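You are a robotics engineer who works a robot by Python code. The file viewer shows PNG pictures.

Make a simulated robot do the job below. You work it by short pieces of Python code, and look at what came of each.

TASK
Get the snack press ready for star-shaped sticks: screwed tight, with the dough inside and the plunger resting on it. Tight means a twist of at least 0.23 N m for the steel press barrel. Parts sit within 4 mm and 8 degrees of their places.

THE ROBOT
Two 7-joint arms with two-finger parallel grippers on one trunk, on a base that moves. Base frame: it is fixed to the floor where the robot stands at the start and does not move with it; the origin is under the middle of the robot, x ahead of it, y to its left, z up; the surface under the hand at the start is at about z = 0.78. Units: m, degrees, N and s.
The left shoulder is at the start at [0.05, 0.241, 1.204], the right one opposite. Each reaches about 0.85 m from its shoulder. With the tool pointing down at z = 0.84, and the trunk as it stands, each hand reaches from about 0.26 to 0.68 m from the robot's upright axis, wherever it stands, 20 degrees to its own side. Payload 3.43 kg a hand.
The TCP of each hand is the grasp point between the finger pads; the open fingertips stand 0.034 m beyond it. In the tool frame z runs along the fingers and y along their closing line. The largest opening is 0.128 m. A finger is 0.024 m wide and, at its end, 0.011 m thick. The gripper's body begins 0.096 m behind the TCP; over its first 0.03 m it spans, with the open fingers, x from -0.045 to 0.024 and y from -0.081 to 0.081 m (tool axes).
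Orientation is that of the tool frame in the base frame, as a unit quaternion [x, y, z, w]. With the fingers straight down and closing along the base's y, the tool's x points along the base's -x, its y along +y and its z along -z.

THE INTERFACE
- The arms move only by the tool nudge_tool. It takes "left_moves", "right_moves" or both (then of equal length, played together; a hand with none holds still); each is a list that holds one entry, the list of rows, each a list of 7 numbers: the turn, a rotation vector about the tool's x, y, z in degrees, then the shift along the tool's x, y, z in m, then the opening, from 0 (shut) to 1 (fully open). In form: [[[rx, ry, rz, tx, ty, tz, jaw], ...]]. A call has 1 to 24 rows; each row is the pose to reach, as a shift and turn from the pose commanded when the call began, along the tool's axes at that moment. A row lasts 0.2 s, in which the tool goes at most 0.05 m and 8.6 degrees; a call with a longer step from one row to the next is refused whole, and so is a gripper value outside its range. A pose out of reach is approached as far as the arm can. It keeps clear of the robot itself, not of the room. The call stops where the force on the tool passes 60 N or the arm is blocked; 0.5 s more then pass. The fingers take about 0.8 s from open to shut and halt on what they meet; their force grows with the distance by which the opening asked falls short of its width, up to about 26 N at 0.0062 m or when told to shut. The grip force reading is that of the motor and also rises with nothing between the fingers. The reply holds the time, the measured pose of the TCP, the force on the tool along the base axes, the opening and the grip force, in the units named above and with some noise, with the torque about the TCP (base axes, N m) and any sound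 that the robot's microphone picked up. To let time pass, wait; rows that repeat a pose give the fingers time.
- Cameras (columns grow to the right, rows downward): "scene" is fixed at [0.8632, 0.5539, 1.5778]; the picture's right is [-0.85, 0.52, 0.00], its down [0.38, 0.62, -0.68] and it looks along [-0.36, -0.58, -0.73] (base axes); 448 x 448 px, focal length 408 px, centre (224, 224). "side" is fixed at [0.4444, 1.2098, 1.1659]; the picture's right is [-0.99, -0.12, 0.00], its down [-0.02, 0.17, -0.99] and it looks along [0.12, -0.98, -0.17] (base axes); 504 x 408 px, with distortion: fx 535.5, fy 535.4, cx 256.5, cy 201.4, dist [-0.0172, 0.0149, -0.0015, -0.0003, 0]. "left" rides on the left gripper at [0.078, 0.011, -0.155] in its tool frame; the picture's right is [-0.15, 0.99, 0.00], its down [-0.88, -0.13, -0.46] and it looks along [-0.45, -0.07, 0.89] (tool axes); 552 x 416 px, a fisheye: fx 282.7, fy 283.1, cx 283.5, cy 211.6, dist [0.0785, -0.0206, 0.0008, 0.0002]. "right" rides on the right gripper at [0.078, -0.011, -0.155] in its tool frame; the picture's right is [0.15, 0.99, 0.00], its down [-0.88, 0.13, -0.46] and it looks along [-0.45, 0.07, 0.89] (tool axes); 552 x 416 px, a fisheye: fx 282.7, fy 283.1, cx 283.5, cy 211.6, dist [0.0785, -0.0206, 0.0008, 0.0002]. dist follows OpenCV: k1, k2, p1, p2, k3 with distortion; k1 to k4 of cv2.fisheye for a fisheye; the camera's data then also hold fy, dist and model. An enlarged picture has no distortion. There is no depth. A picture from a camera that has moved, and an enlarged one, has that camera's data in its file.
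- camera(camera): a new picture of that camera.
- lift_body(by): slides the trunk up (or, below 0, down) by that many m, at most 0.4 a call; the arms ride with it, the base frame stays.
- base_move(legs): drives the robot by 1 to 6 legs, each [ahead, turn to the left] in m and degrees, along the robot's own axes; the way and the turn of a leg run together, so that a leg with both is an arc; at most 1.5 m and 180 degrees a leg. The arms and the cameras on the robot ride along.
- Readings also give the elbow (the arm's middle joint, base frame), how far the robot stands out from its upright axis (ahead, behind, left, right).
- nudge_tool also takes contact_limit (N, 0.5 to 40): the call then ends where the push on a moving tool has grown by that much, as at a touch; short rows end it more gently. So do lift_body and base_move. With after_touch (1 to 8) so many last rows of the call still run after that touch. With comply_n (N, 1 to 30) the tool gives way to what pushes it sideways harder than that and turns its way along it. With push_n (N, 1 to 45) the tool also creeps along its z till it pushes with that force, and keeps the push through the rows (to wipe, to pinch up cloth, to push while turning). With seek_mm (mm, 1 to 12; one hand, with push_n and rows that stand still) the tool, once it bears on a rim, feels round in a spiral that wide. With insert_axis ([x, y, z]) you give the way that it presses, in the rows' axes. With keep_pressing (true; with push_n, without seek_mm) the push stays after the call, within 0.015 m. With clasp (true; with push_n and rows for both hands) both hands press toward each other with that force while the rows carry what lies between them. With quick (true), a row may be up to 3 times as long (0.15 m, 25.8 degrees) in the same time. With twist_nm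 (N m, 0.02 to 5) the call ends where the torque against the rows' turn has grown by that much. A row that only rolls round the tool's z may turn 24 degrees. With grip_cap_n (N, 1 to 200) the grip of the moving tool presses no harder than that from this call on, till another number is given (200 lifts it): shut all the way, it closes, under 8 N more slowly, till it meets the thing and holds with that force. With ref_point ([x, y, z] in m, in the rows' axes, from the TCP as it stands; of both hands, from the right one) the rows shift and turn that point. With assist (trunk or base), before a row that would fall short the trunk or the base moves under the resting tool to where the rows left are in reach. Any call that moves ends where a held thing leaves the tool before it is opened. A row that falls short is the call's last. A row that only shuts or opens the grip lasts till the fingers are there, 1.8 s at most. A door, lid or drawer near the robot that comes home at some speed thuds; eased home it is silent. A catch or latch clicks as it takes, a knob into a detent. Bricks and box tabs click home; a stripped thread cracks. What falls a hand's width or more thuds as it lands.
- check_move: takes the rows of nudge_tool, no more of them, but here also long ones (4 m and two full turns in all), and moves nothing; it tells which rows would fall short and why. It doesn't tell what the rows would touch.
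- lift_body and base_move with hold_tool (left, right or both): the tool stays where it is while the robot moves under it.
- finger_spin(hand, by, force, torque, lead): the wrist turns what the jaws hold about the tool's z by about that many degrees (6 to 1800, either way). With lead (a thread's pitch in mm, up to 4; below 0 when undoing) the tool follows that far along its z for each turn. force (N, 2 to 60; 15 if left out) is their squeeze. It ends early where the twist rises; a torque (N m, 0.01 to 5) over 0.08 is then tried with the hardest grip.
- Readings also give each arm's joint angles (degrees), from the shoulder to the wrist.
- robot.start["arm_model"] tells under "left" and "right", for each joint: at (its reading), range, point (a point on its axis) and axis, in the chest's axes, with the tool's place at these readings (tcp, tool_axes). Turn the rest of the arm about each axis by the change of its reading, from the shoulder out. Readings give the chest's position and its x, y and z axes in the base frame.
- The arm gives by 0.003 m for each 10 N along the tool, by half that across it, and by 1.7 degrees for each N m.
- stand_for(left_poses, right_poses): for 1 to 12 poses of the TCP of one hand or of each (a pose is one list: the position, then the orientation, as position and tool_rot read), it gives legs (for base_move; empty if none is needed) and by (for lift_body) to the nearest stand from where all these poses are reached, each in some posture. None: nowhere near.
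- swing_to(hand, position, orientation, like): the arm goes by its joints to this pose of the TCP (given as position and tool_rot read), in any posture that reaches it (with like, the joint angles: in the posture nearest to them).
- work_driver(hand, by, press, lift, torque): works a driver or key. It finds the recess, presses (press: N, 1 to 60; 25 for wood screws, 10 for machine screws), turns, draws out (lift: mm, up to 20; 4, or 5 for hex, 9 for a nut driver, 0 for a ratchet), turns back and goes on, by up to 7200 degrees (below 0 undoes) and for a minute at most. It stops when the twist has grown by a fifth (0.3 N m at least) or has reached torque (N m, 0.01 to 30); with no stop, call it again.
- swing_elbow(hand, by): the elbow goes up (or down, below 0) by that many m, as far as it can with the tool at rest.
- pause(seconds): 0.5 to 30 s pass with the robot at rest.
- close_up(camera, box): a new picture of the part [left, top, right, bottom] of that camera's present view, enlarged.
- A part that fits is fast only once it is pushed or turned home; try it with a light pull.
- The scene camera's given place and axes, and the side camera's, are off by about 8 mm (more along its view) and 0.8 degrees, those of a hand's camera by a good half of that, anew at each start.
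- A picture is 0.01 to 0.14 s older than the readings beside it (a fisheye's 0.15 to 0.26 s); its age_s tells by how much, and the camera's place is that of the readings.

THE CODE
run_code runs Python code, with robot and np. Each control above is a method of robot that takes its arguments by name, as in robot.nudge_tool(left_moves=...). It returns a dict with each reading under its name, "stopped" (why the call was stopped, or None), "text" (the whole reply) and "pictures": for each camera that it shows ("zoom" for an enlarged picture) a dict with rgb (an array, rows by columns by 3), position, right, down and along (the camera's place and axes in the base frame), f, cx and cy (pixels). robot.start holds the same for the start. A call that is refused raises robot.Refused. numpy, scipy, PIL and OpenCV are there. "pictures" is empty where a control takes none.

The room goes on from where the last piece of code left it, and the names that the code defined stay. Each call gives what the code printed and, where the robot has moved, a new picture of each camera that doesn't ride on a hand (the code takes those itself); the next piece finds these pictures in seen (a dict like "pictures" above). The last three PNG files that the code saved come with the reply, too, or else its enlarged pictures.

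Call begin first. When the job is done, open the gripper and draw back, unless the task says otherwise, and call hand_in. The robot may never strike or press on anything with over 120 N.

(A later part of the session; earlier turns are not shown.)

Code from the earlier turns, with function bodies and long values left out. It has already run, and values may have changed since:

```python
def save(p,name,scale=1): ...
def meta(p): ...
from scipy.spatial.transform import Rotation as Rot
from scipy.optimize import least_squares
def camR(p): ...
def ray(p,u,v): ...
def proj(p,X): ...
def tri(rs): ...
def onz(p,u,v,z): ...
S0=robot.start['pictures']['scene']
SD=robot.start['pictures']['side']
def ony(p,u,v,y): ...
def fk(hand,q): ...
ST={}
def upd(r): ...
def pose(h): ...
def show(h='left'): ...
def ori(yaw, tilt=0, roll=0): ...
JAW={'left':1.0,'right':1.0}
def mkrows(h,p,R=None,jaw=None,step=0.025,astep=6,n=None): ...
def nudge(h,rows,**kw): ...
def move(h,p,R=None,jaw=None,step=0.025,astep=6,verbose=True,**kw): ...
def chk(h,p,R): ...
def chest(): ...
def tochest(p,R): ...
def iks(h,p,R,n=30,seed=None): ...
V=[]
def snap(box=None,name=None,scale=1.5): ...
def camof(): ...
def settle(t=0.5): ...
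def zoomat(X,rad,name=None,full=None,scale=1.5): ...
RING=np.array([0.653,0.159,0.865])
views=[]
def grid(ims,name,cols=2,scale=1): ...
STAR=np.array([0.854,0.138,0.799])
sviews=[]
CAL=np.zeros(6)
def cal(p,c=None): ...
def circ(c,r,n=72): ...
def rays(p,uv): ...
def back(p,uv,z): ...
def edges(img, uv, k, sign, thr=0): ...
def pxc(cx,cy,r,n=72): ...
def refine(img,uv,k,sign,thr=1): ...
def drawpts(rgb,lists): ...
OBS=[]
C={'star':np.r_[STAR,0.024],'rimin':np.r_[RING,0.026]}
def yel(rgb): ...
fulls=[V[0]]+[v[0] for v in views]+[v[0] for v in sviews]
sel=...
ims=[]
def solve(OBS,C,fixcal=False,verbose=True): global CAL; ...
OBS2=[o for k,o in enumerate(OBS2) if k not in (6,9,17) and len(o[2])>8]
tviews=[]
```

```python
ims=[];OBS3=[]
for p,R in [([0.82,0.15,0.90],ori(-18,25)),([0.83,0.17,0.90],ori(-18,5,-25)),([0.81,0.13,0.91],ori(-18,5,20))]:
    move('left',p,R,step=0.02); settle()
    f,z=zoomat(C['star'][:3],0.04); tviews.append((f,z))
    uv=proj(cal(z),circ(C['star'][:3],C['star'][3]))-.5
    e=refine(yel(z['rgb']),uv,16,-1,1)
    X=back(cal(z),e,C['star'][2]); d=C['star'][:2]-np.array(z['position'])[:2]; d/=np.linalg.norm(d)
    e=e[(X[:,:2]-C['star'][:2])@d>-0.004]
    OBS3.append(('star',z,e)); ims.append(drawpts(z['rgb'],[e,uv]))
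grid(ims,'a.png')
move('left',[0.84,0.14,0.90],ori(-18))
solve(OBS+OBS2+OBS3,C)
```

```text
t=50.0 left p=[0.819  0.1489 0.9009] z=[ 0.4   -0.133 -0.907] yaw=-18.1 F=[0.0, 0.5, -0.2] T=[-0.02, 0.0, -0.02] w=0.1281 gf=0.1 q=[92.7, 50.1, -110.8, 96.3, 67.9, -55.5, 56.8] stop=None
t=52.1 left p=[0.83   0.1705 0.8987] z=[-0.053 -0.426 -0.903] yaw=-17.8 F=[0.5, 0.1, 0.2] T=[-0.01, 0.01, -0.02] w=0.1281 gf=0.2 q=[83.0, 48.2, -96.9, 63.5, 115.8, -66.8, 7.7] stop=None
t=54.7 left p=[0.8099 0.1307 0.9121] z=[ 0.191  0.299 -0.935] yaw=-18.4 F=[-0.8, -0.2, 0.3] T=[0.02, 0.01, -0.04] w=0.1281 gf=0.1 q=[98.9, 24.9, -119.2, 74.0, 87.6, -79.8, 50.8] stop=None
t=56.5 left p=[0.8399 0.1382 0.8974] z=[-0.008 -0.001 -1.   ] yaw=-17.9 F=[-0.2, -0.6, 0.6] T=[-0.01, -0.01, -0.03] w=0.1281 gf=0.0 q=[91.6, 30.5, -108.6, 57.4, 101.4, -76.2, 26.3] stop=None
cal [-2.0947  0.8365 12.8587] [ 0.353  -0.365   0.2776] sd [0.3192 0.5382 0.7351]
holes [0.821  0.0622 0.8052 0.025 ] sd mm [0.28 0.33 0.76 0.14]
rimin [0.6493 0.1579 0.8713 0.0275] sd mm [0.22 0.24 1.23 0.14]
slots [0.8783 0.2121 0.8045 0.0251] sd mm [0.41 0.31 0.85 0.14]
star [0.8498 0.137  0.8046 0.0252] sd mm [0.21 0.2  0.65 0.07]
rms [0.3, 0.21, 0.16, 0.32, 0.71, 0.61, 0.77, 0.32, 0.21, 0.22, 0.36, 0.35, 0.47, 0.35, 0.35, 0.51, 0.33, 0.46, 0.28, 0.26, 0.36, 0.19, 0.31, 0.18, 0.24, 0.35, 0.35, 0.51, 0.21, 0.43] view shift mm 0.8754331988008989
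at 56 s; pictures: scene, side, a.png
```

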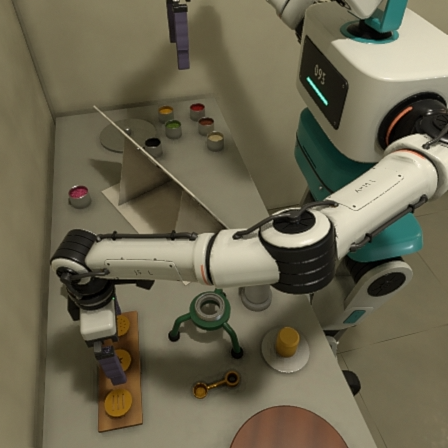

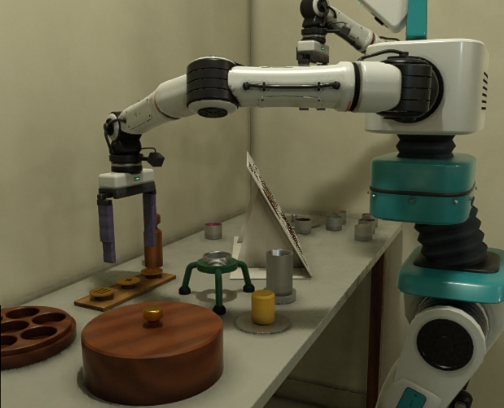

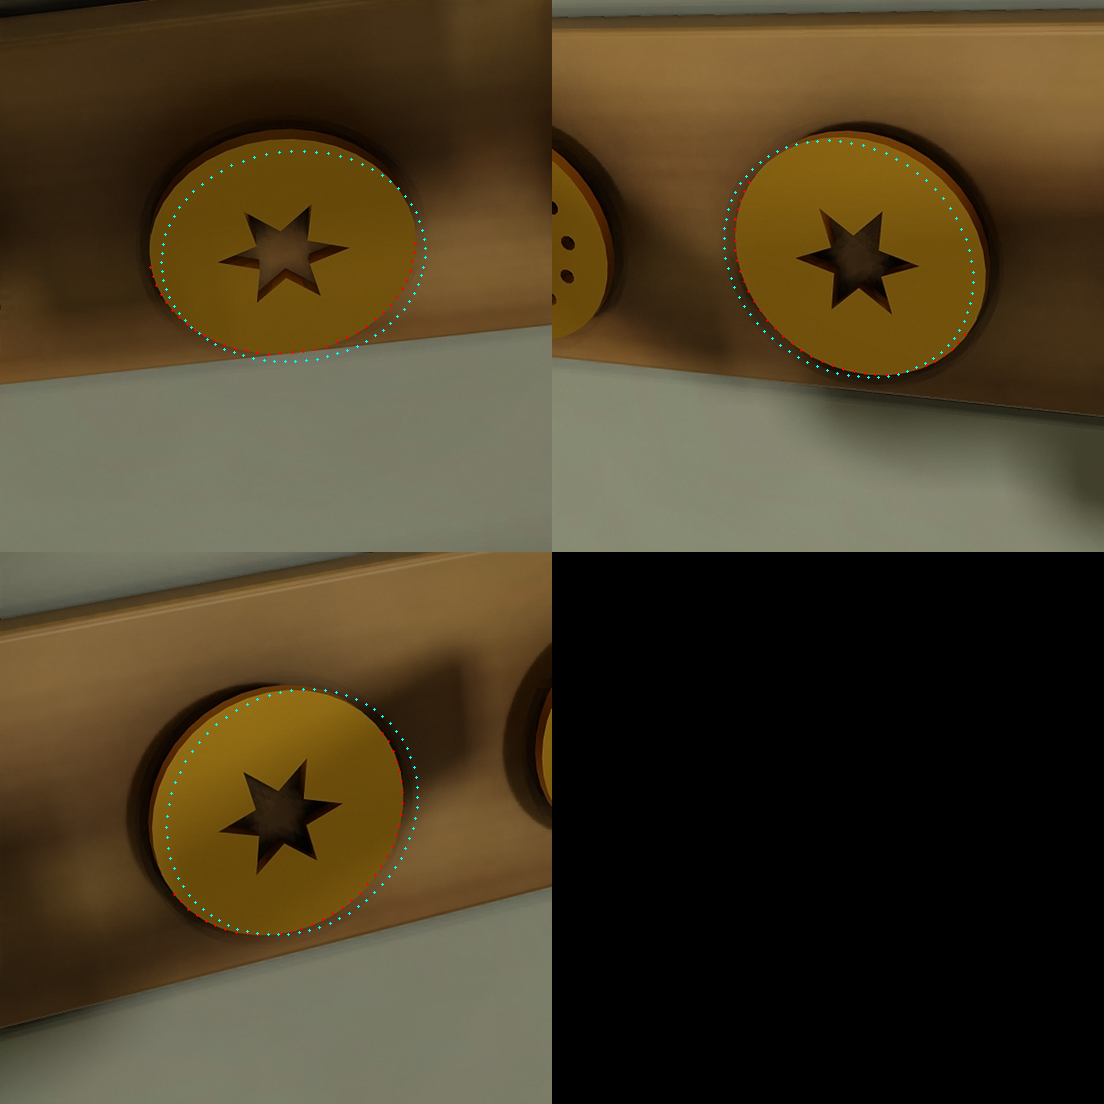

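```python
def avgpose(h='left',n=2):
    P=[];Q=[]
    for i in range(n):
        settle(0.5); p,R=pose(h); P.append(p); Q.append(R.as_quat())
    p=np.mean(P,0); R=Rot.from_quat(Q).mean()
    ST[h+'_position']=p; ST[h+'_tool_rot']=R.as_quat(); return p,R
def fine(h,p,R,tol=0.0005,atol=0.3,n=3,**kw):
    for i in range(n):
        p0,R0=avgpose(h,1)
        if np.linalg.norm(p0-p)<tol and np.degrees((R0.inv()*R).magnitude())<atol: break
        r=move(h,p,R,verbose=False,**kw)
        if r['stopped']: break
    show(h)
def sidezoom(X,rad,name=None,cam='side',scale=2):
    P=SD if cam=='side' else S0
    uv=proj(P,X)[0]; h=P['f']*rad/np.linalg.norm(np.array(X)-P['position']); H,W=P['rgb'].shape[:2]
    h=max(h,H/12); w=h*W/H
    z=robot.close_up(camera=cam,box=[float(max(0,uv[0]-w)),float(max(0,uv[1]-h)),float(min(W,uv[0]+w)),float(min(H,uv[1]+h))])['pictures']['zoom']
    if name: save(z,name,scale)
    return z
YG=-108
sx,sy=C['star'][:2]
move('left',[sx,sy,0.88],ori(YG),jaw=0.53)
move('left',[sx,sy,0.845],ori(YG),step=0.008)
fine('left',np.array([sx,sy,0.845]),ori(YG))
zs=sidezoom([sx,sy,0.81],0.05,'a.png')
f,z=zoomat(C['star'][:3],0.05,'b.png')
```

```text
t=60.1 left p=[0.8503 0.1375 0.8823] z=[-0.002 -0.001 -1.   ] yaw=-108.1 F=[-0.1, -0.7, -0.5] T=[-0.01, 0.0, 0.02] w=0.0678 gf=0.1 q=[87.7, 28.4, -105.6, 52.0, 99.0, -75.7, -66.4] stop=None
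t=61.6 left p=[0.8504 0.1396 0.8438] z=[ 0.  0. -1.] yaw=-108.0 F=[-0.7, 0.2, -0.4] T=[0.0, 0.0, 0.0] w=0.0678 gf=0.0 q=[83.4, 27.1, -105.1, 48.9, 97.7, -72.6, -67.5] stop=None
t=64.7 left p=[0.8493 0.1364 0.844 ] z=[ 0.001 -0.002 -1.   ] yaw=-107.8 F=[-0.7, -0.6, 0.1] T=[-0.02, 0.0, 0.01] w=0.0678 gf=0.1 q=[83.4, 26.8, -104.9, 49.0, 97.5, -72.6, -67.2] stop=None
at 65 s; pictures: scene, side, a.png, b.png
```

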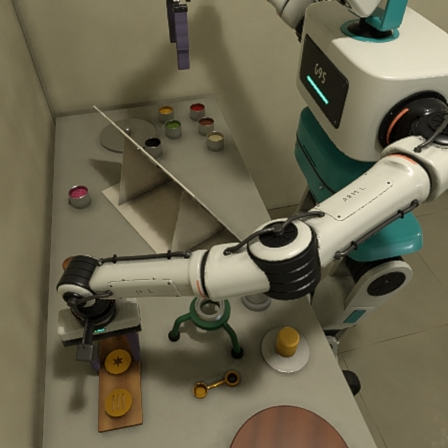

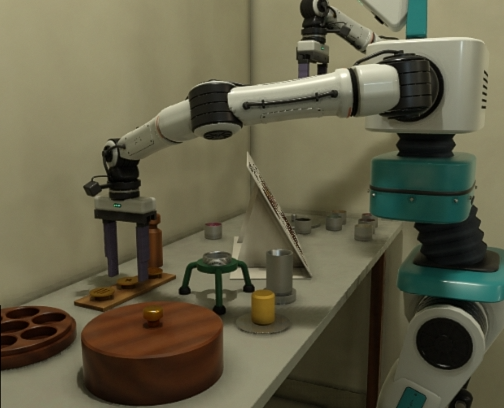

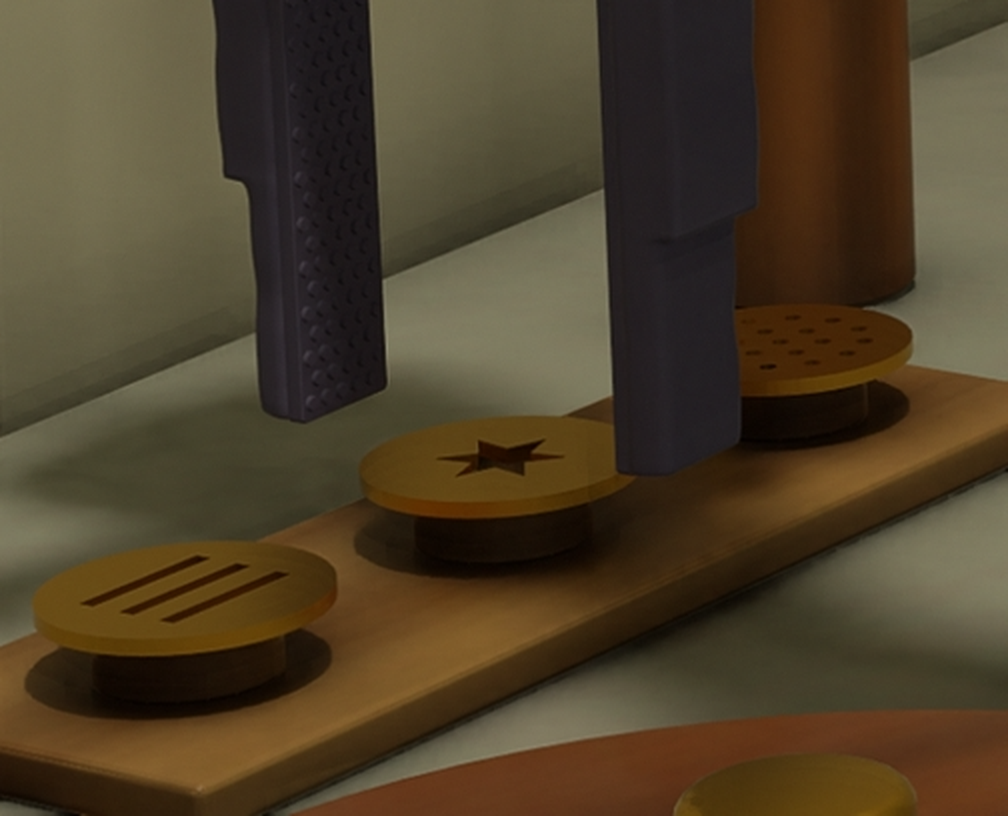

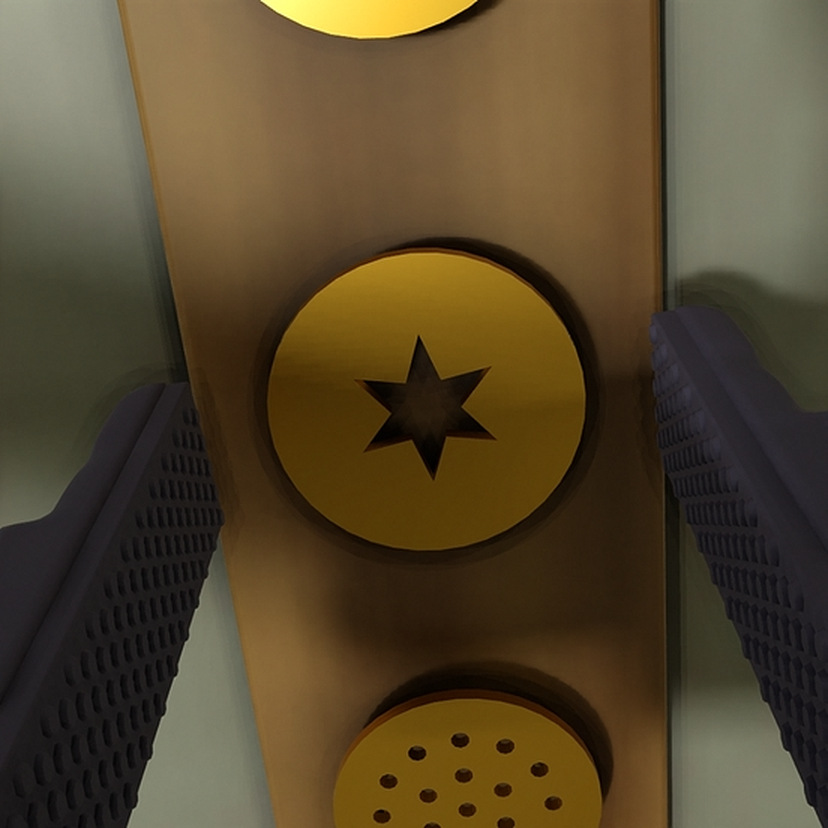

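```python
move('left',[sx,sy,0.8335],ori(YG),jaw=0.46,step=0.004,contact_limit=4)
fine('left',np.array([sx,sy,0.8332]),ori(YG))
zs=sidezoom([sx,sy,0.81],0.05,'a.png')
r=nudge('left',[[0,0,0,0,0,0,0.0]],grip_cap_n=12); show()
settle(1); show()
zs=sidezoom([sx,sy,0.81],0.05,'b.png')
f,z=zoomat(C['star'][:3],0.05,'c.png')
```

```text
t=65.8 left p=[0.8486 0.1375 0.8333] z=[ 0.002  0.004 -1.   ] yaw=-107.8 F=[-0.1, 0.4, -0.4] T=[-0.01, -0.01, -0.03] w=0.0586 gf=0.2 q=[82.2, 26.1, -105.0, 47.8, 96.9, -71.8, -67.4] stop=None
t=68.6 left p=[0.8514 0.1379 0.8332] z=[-0.    -0.003 -1.   ] yaw=-108.0 F=[0.5, -0.2, -0.5] T=[0.02, -0.01, -0.01] w=0.0586 gf=0.0 q=[81.9, 26.2, -104.6, 47.3, 97.2, -71.8, -68.1] stop=None
t=69.9 left p=[0.8515 0.1378 0.8333] z=[-0.    -0.003 -1.   ] yaw=-107.8 F=[0.5, -0.1, 0.3] T=[-0.01, -0.01, 0.04] w=0.049 gf=9.9 q=[81.9, 26.2, -104.5, 47.3, 97.2, -71.8, -68.1] stop=None
t=70.9 left p=[0.8515 0.1378 0.8333] z=[-0.    -0.003 -1.   ] yaw=-108.0 F=[-0.7, 0.3, 0.5] T=[-0.01, 0.01, 0.03] w=0.049 gf=10.5 q=[81.9, 26.2, -104.5, 47.3, 97.2, -71.8, -68.1] stop=None
at 71 s; pictures: scene, side, a.png, b.png, c.png
```

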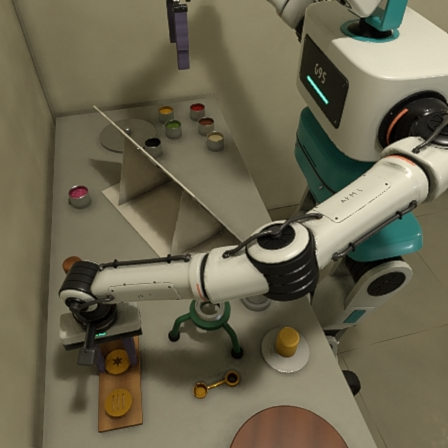

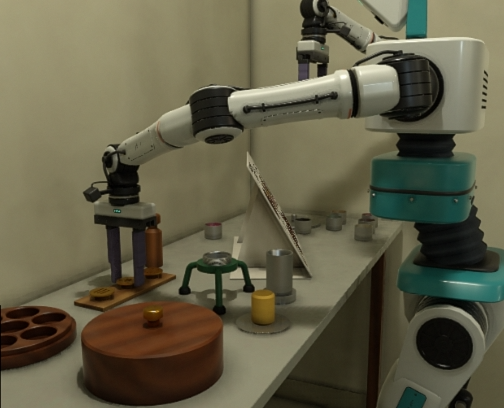

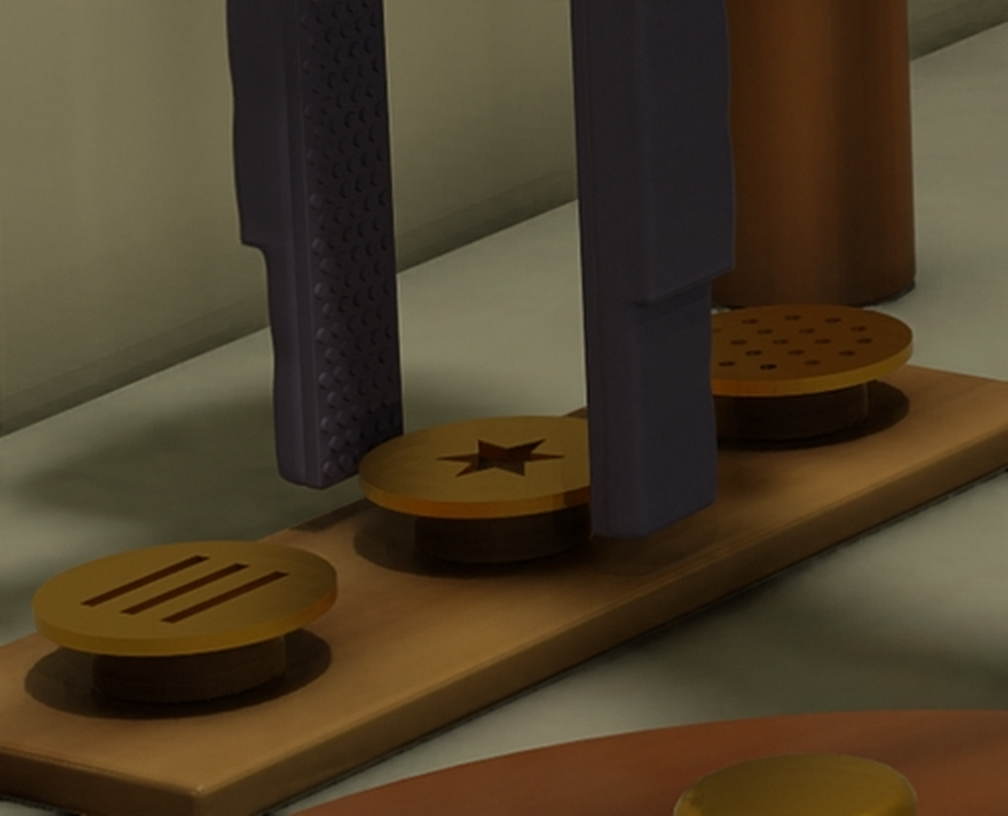

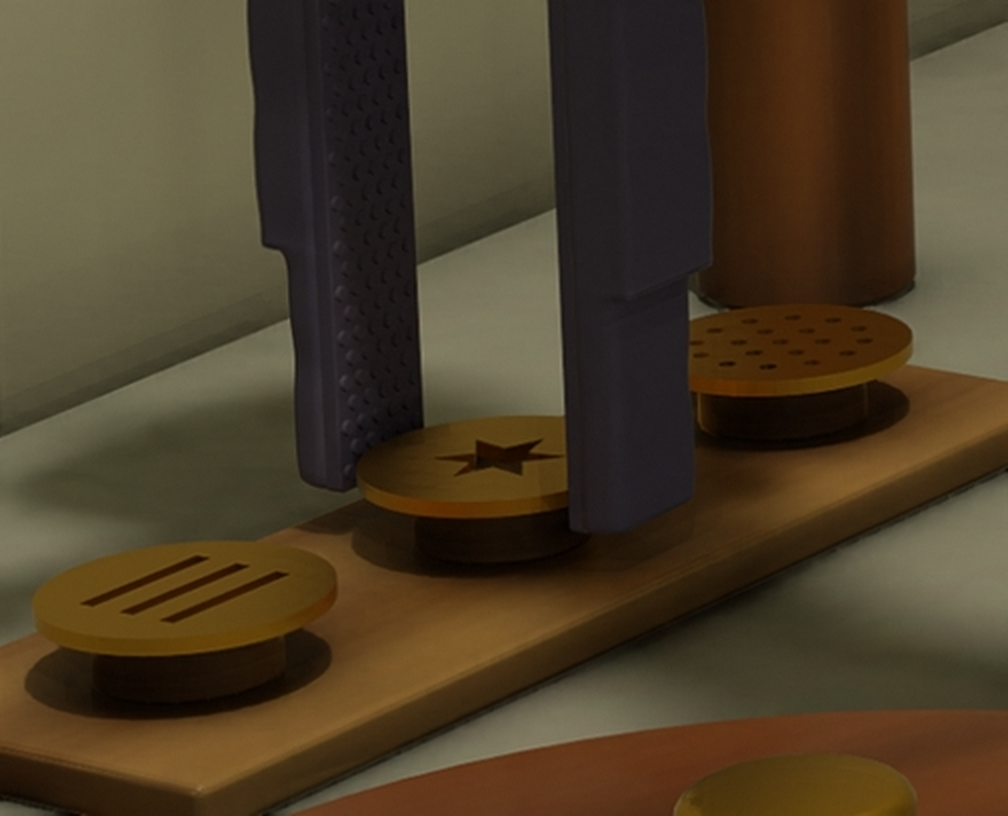

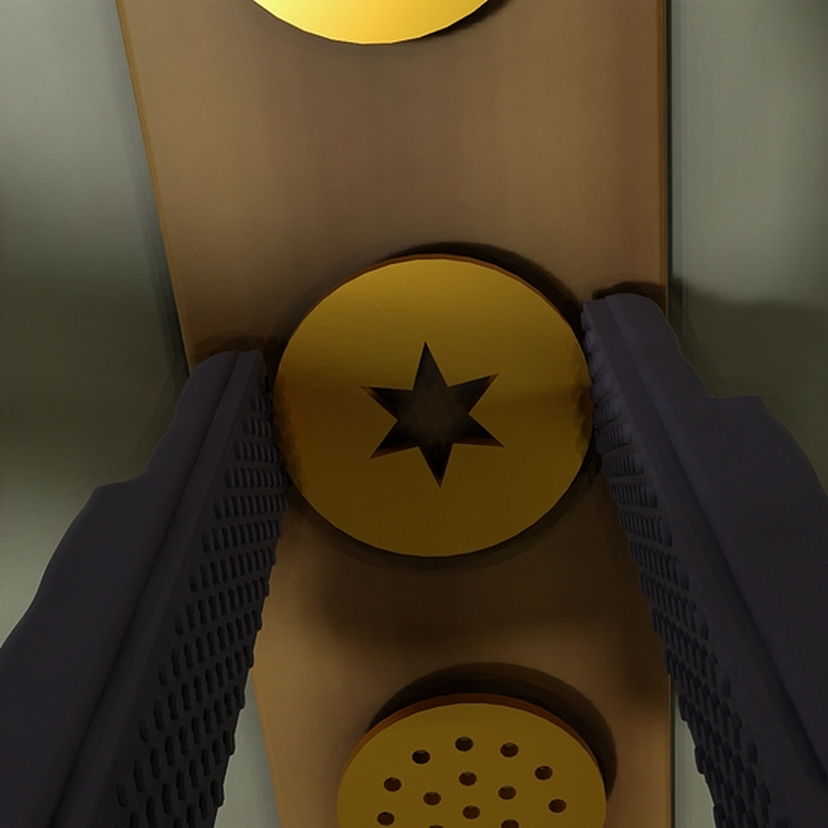

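```python
zgrip=z
move('left',[sx,sy,0.855],ori(YG),step=0.005)
settle()
zs=sidezoom([sx,sy,0.82],0.05,'a.png')
p,R=pose('left')
f,z=zoomat(p+[0,0,-0.029],0.05,'b.png'); show()
```

```text
t=72.3 left p=[0.8497 0.1364 0.8536] z=[-0.    -0.003 -1.   ] yaw=-107.8 F=[0.2, -0.5, -0.2] T=[0.03, -0.02, -0.01] w=0.049 gf=10.4 q=[86.3, 27.5, -107.9, 50.9, 100.2, -72.7, -66.6] stop=None
t=72.8 left p=[0.8496 0.1362 0.8537] z=[ 0.004  0.008 -1.   ] yaw=-107.8 F=[0.2, -0.6, -1.2] T=[0.02, 0.01, -0.02] w=0.049 gf=10.1 q=[86.4, 27.4, -108.2, 51.3, 99.8, -72.7, -66.0] stop=None
at 73 s; pictures: scene, side, a.png, b.png
```

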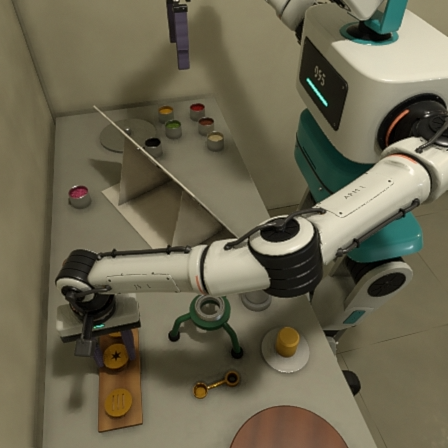

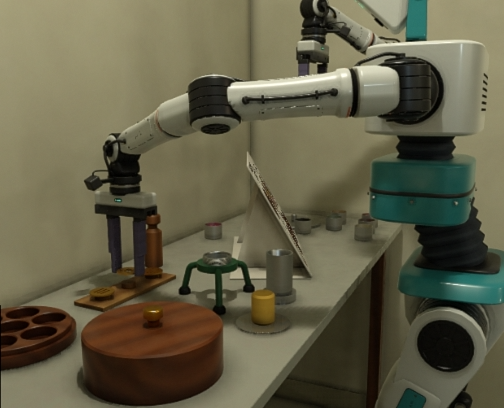

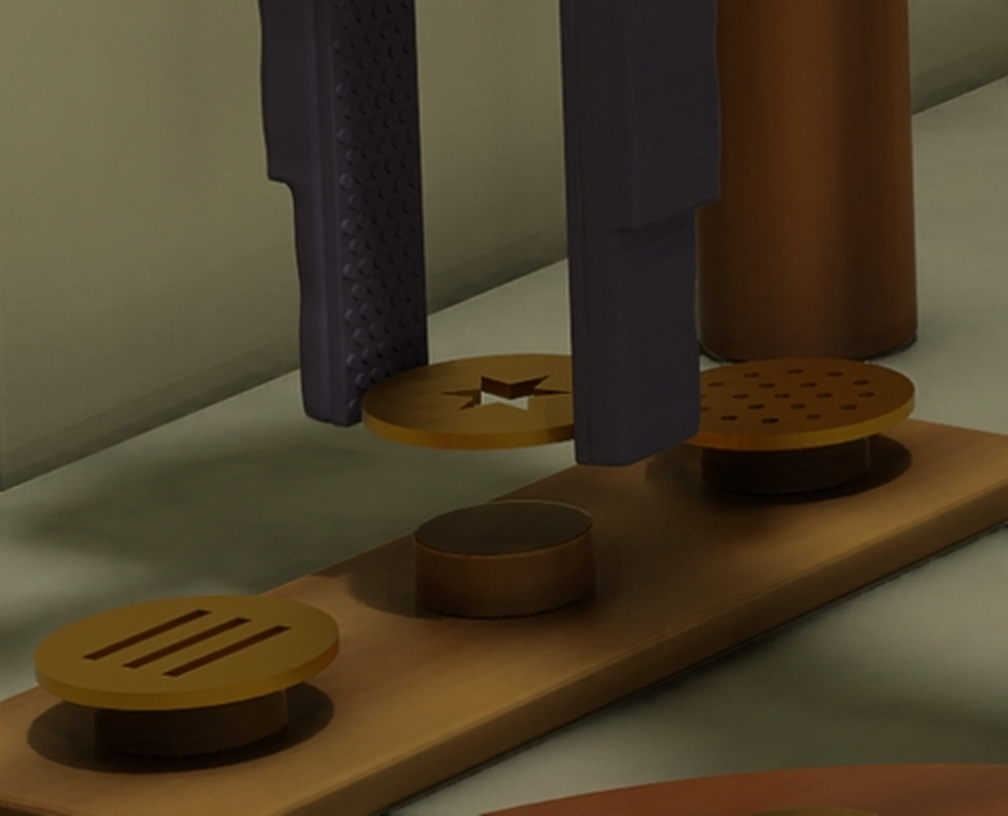

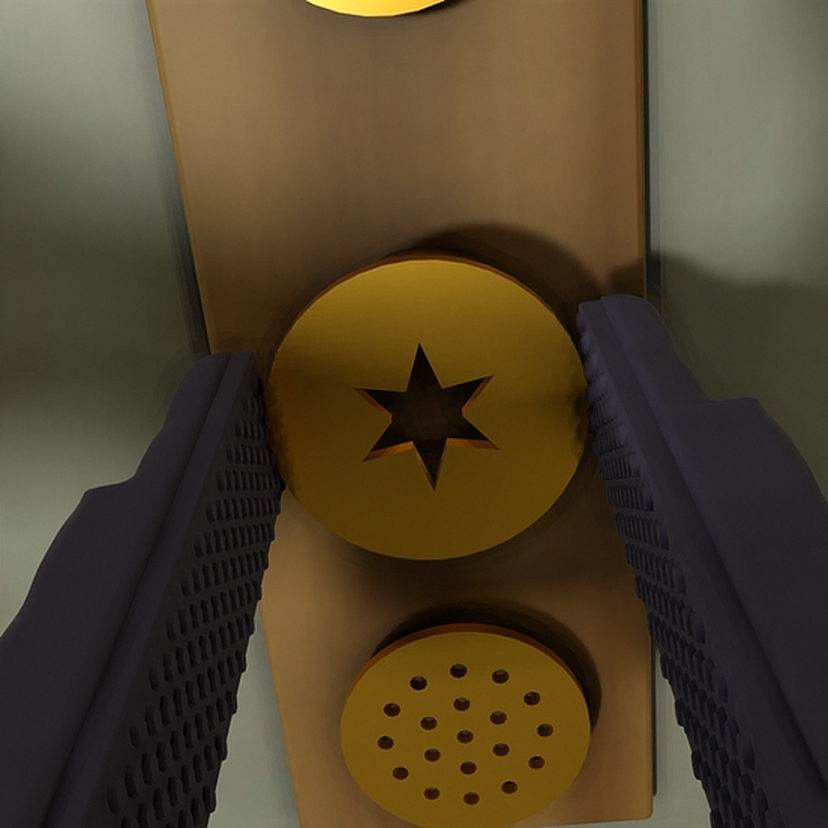

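```python
def fitcirc(X,r=None):
    s=least_squares(lambda c:(np.linalg.norm(X[:,:2]-c[:2],axis=1)-(c[2] if r is None else r))*3000,np.r_[X[:,:2].mean(0),0.025],loss='soft_l1'); return s.x
def discpos(z,dz=-0.0287):
    p,R=z['tcp']; c=p+R.apply([0,0,-dz])
    uv=proj(cal(z),circ(c,0.0252))-.5
    e=refine(yel(z['rgb']),uv,12,-1,1); cc=fitcirc(back(cal(z),e,c[2]))
    return np.r_[cc[:2],c[2]],cc[2],e
d,rr,e=discpos(z); print(d,rr,pose('left')[1].inv().apply(d-pose('left')[0]))
rx,ry,rz=C['rimin'][:3]
move('left',[sx,sy,0.94],ori(YG),step=0.012)
move('left',[rx,ry,0.94],ori(YG),step=0.012)
move('left',[rx,ry,0.917],ori(YG),step=0.005)
settle(1); show()
zs=sidezoom([rx,ry,0.875],0.05,'a.png')
f,z=zoomat([rx,ry,0.88],0.045)
d,rr,e=discpos(z); print(d,rr,pose('left')[1].inv().apply(d-pose('left')[0]))
save({'rgb':drawpts(z['rgb'],[e,proj(cal(z),circ(C['rimin'][:3],C['rimin'][3]))])},'b.png',1.5)
```

```text
[0.8486 0.1365 0.825 ] 0.02560623422351616 [-0.0003 -0.0011  0.0287]
t=74.9 left p=[0.8495 0.1393 0.9415] z=[-0.    -0.003 -1.   ] yaw=-108.6 F=[-0.1, -0.5, 0.2] T=[0.02, -0.01, -0.04] w=0.049 gf=10.3 q=[94.4, 30.5, -104.6, 56.1, 100.2, -81.7, -65.1] stop=None
t=78.7 left p=[0.6495 0.1549 0.9414] z=[-0.004 -0.005 -1.   ] yaw=-107.8 F=[-0.1, 0.4, -0.1] T=[0.0, 0.01, 0.0] w=0.049 gf=10.5 q=[102.1, 52.5, -109.3, 114.7, 92.9, -78.0, -28.3] stop=None
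t=80.1 left p=[0.6497 0.1577 0.915 ] z=[-0.001  0.002 -1.   ] yaw=-108.0 F=[0.5, -0.6, -1.1] T=[0.01, -0.01, -0.01] w=0.049 gf=10.4 q=[101.4, 51.8, -112.6, 114.5, 90.7, -75.0, -27.8] stop=None
t=81.1 left p=[0.6495 0.1578 0.9151] z=[-0.001  0.004 -1.   ] yaw=-108.0 F=[-0.3, 0.3, -0.3] T=[-0.02, -0.02, 0.0] w=0.049 gf=10.0 q=[101.4, 51.8, -112.6, 114.6, 90.7, -75.0, -27.7] stop=None
[0.6476 0.1578 0.8864] 0.02552734796097691 [-0.0007 -0.0018  0.0287]
at 81 s; pictures: scene, side, a.png, b.png
```

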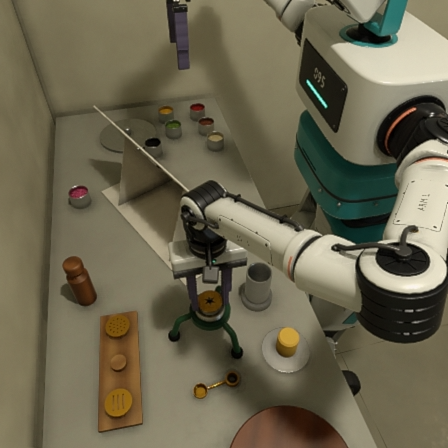

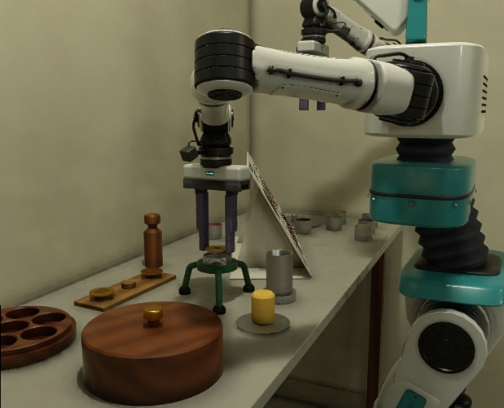

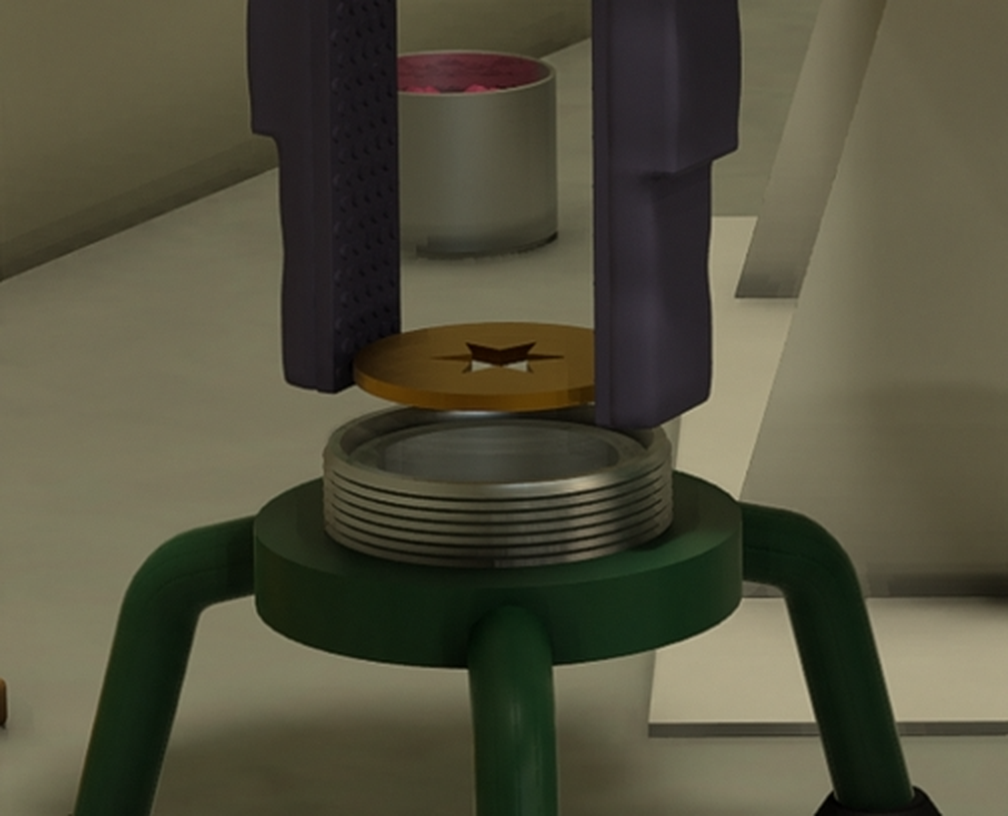

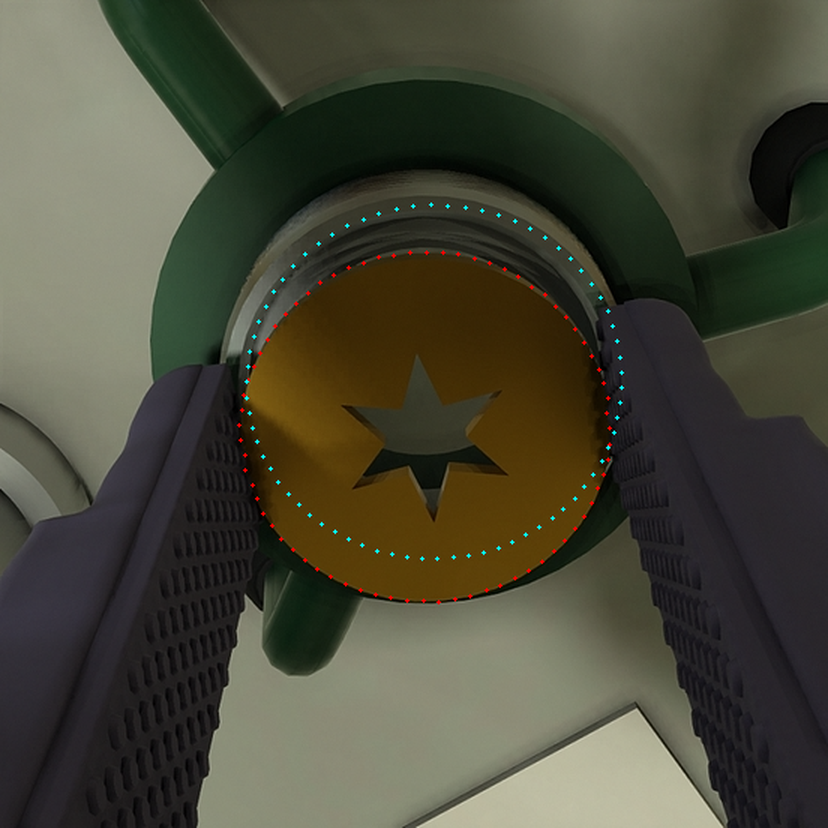

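```python
r=move('left',[rx,ry,0.9065],ori(YG),step=0.002,contact_limit=2.5)
settle(1); show()
zs=sidezoom([rx,ry,0.875],0.05,'a.png')
zc=sidezoom([rx,ry,0.875],0.05,'c.png',cam='scene')
f,z=zoomat([rx,ry,0.875],0.04)
d,rr,e=discpos(z); print(d,rr,pose('left')[1].inv().apply(d-pose('left')[0]))
save({'rgb':drawpts(z['rgb'],[e[::2],proj(cal(z),circ(C['rimin'][:3],C['rimin'][3],36))])},'b.png',2)
```

```text
t=82.9 left p=[0.6497 0.1586 0.9074] z=[-0.001  0.002 -1.   ] yaw=-108.0 F=[-0.2, -0.3, -0.2] T=[-0.02, 0.0, 0.02] w=0.049 gf=10.4 q=[100.4, 51.8, -112.9, 114.5, 89.8, -74.3, -27.5] stop=stopped in row 5 (left hand): the force on the tool changed by as much as was asked; the commanded pose now lies on the row's line, as far along as the tool got
t=83.9 left p=[0.6497 0.1586 0.9074] z=[-0.001  0.004 -1.   ] yaw=-108.0 F=[-0.1, -0.2, 1.0] T=[0.0, -0.01, -0.02] w=0.049 gf=10.1 q=[100.4, 51.8, -112.9, 114.5, 89.8, -74.3, -27.5] stop=None
[0.648  0.1579 0.8787] 0.02595292338055997 [-0.0013 -0.0013  0.0287]
at 84 s; pictures: scene, side, a.png, c.png, b.png
```

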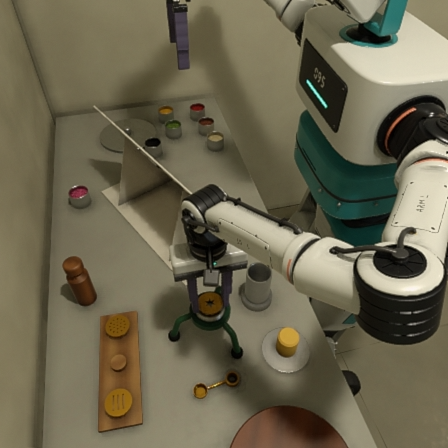

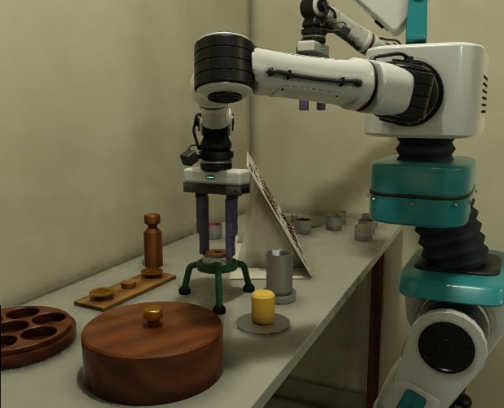

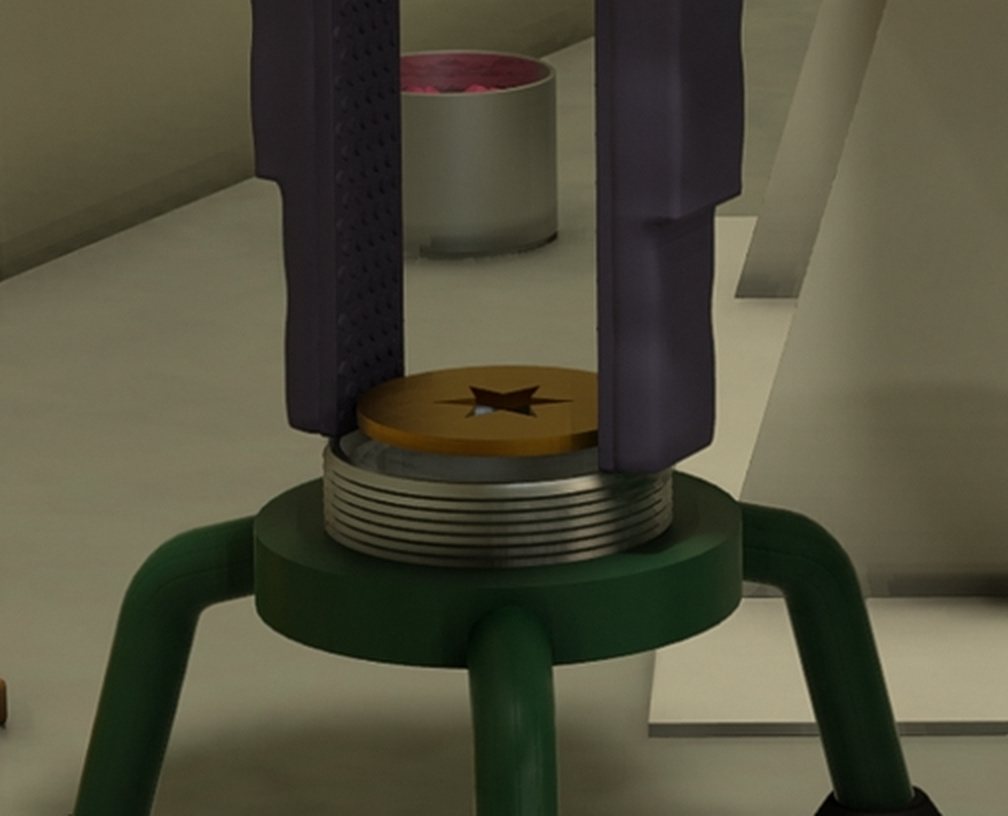

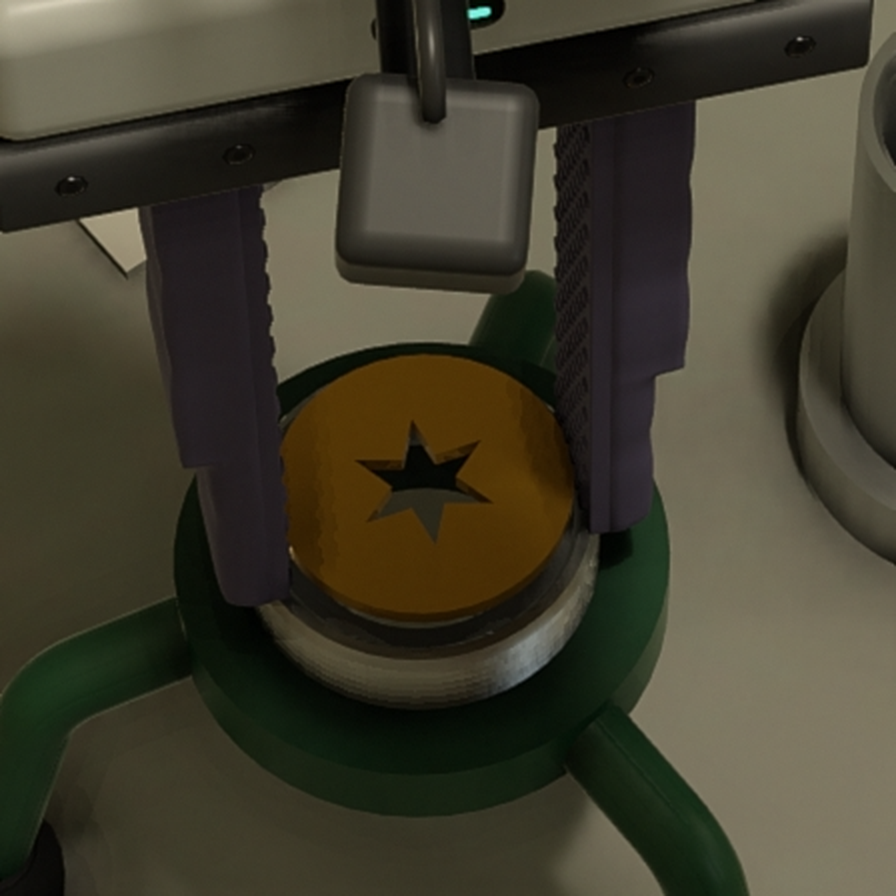

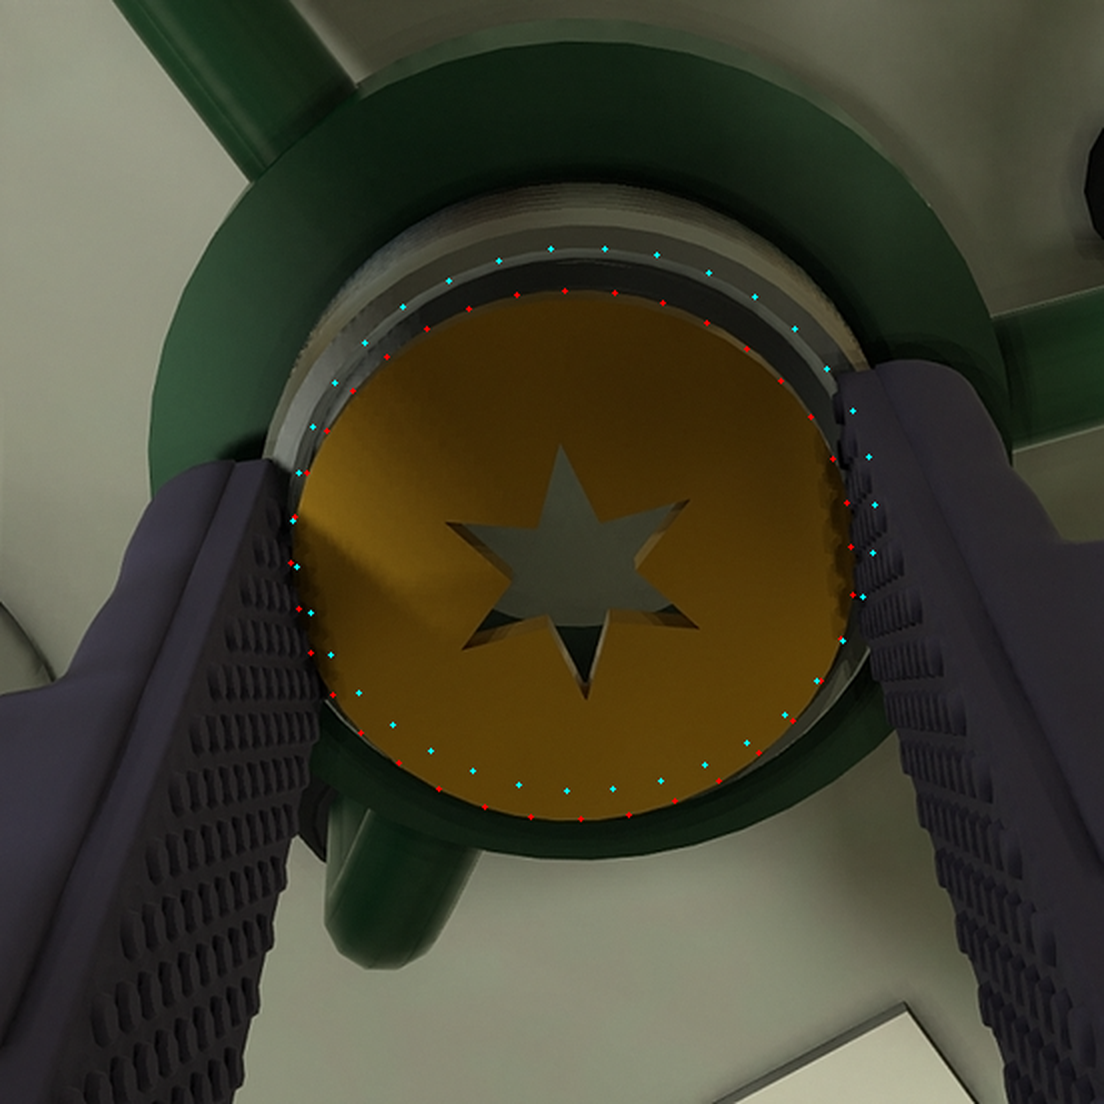

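```python
def shift(h,d,n=1,jaw=None,**kw):
    p,R=pose(h); dl=R.inv().apply(np.array(d,float)); j=JAW[h] if jaw is None else jaw
    return nudge(h,[[0,0,0,*map(float,dl*i/n),j] for i in range(1,n+1)],**kw)
shift('left',[0.001,-0.0002,0.0002],2); settle(1); show()
zs=sidezoom([rx,ry,0.875],0.05,'a.png')
f,z=zoomat([rx,ry,0.875],0.04)
d,rr,e=discpos(z); print(d,rr,pose('left')[1].inv().apply(d-pose('left')[0]))
save({'rgb':drawpts(z['rgb'],[e[::2],proj(cal(z),circ(C['rimin'][:3],C['rimin'][3],36))])},'b.png',2)
```

```text
t=85.3 left p=[0.6504 0.1598 0.9077] z=[-0.001  0.004 -1.   ] yaw=-108.0 F=[-0.6, 0.6, -0.3] T=[-0.01, 0.01, 0.01] w=0.049 gf=10.4 q=[100.4, 51.8, -112.9, 114.2, 89.8, -74.3, -27.8] stop=None
[0.6487 0.1575 0.879 ] 0.025695023888602314 [-0.0028 -0.0008  0.0287]
at 85 s; pictures: scene, side, a.png, b.png
```

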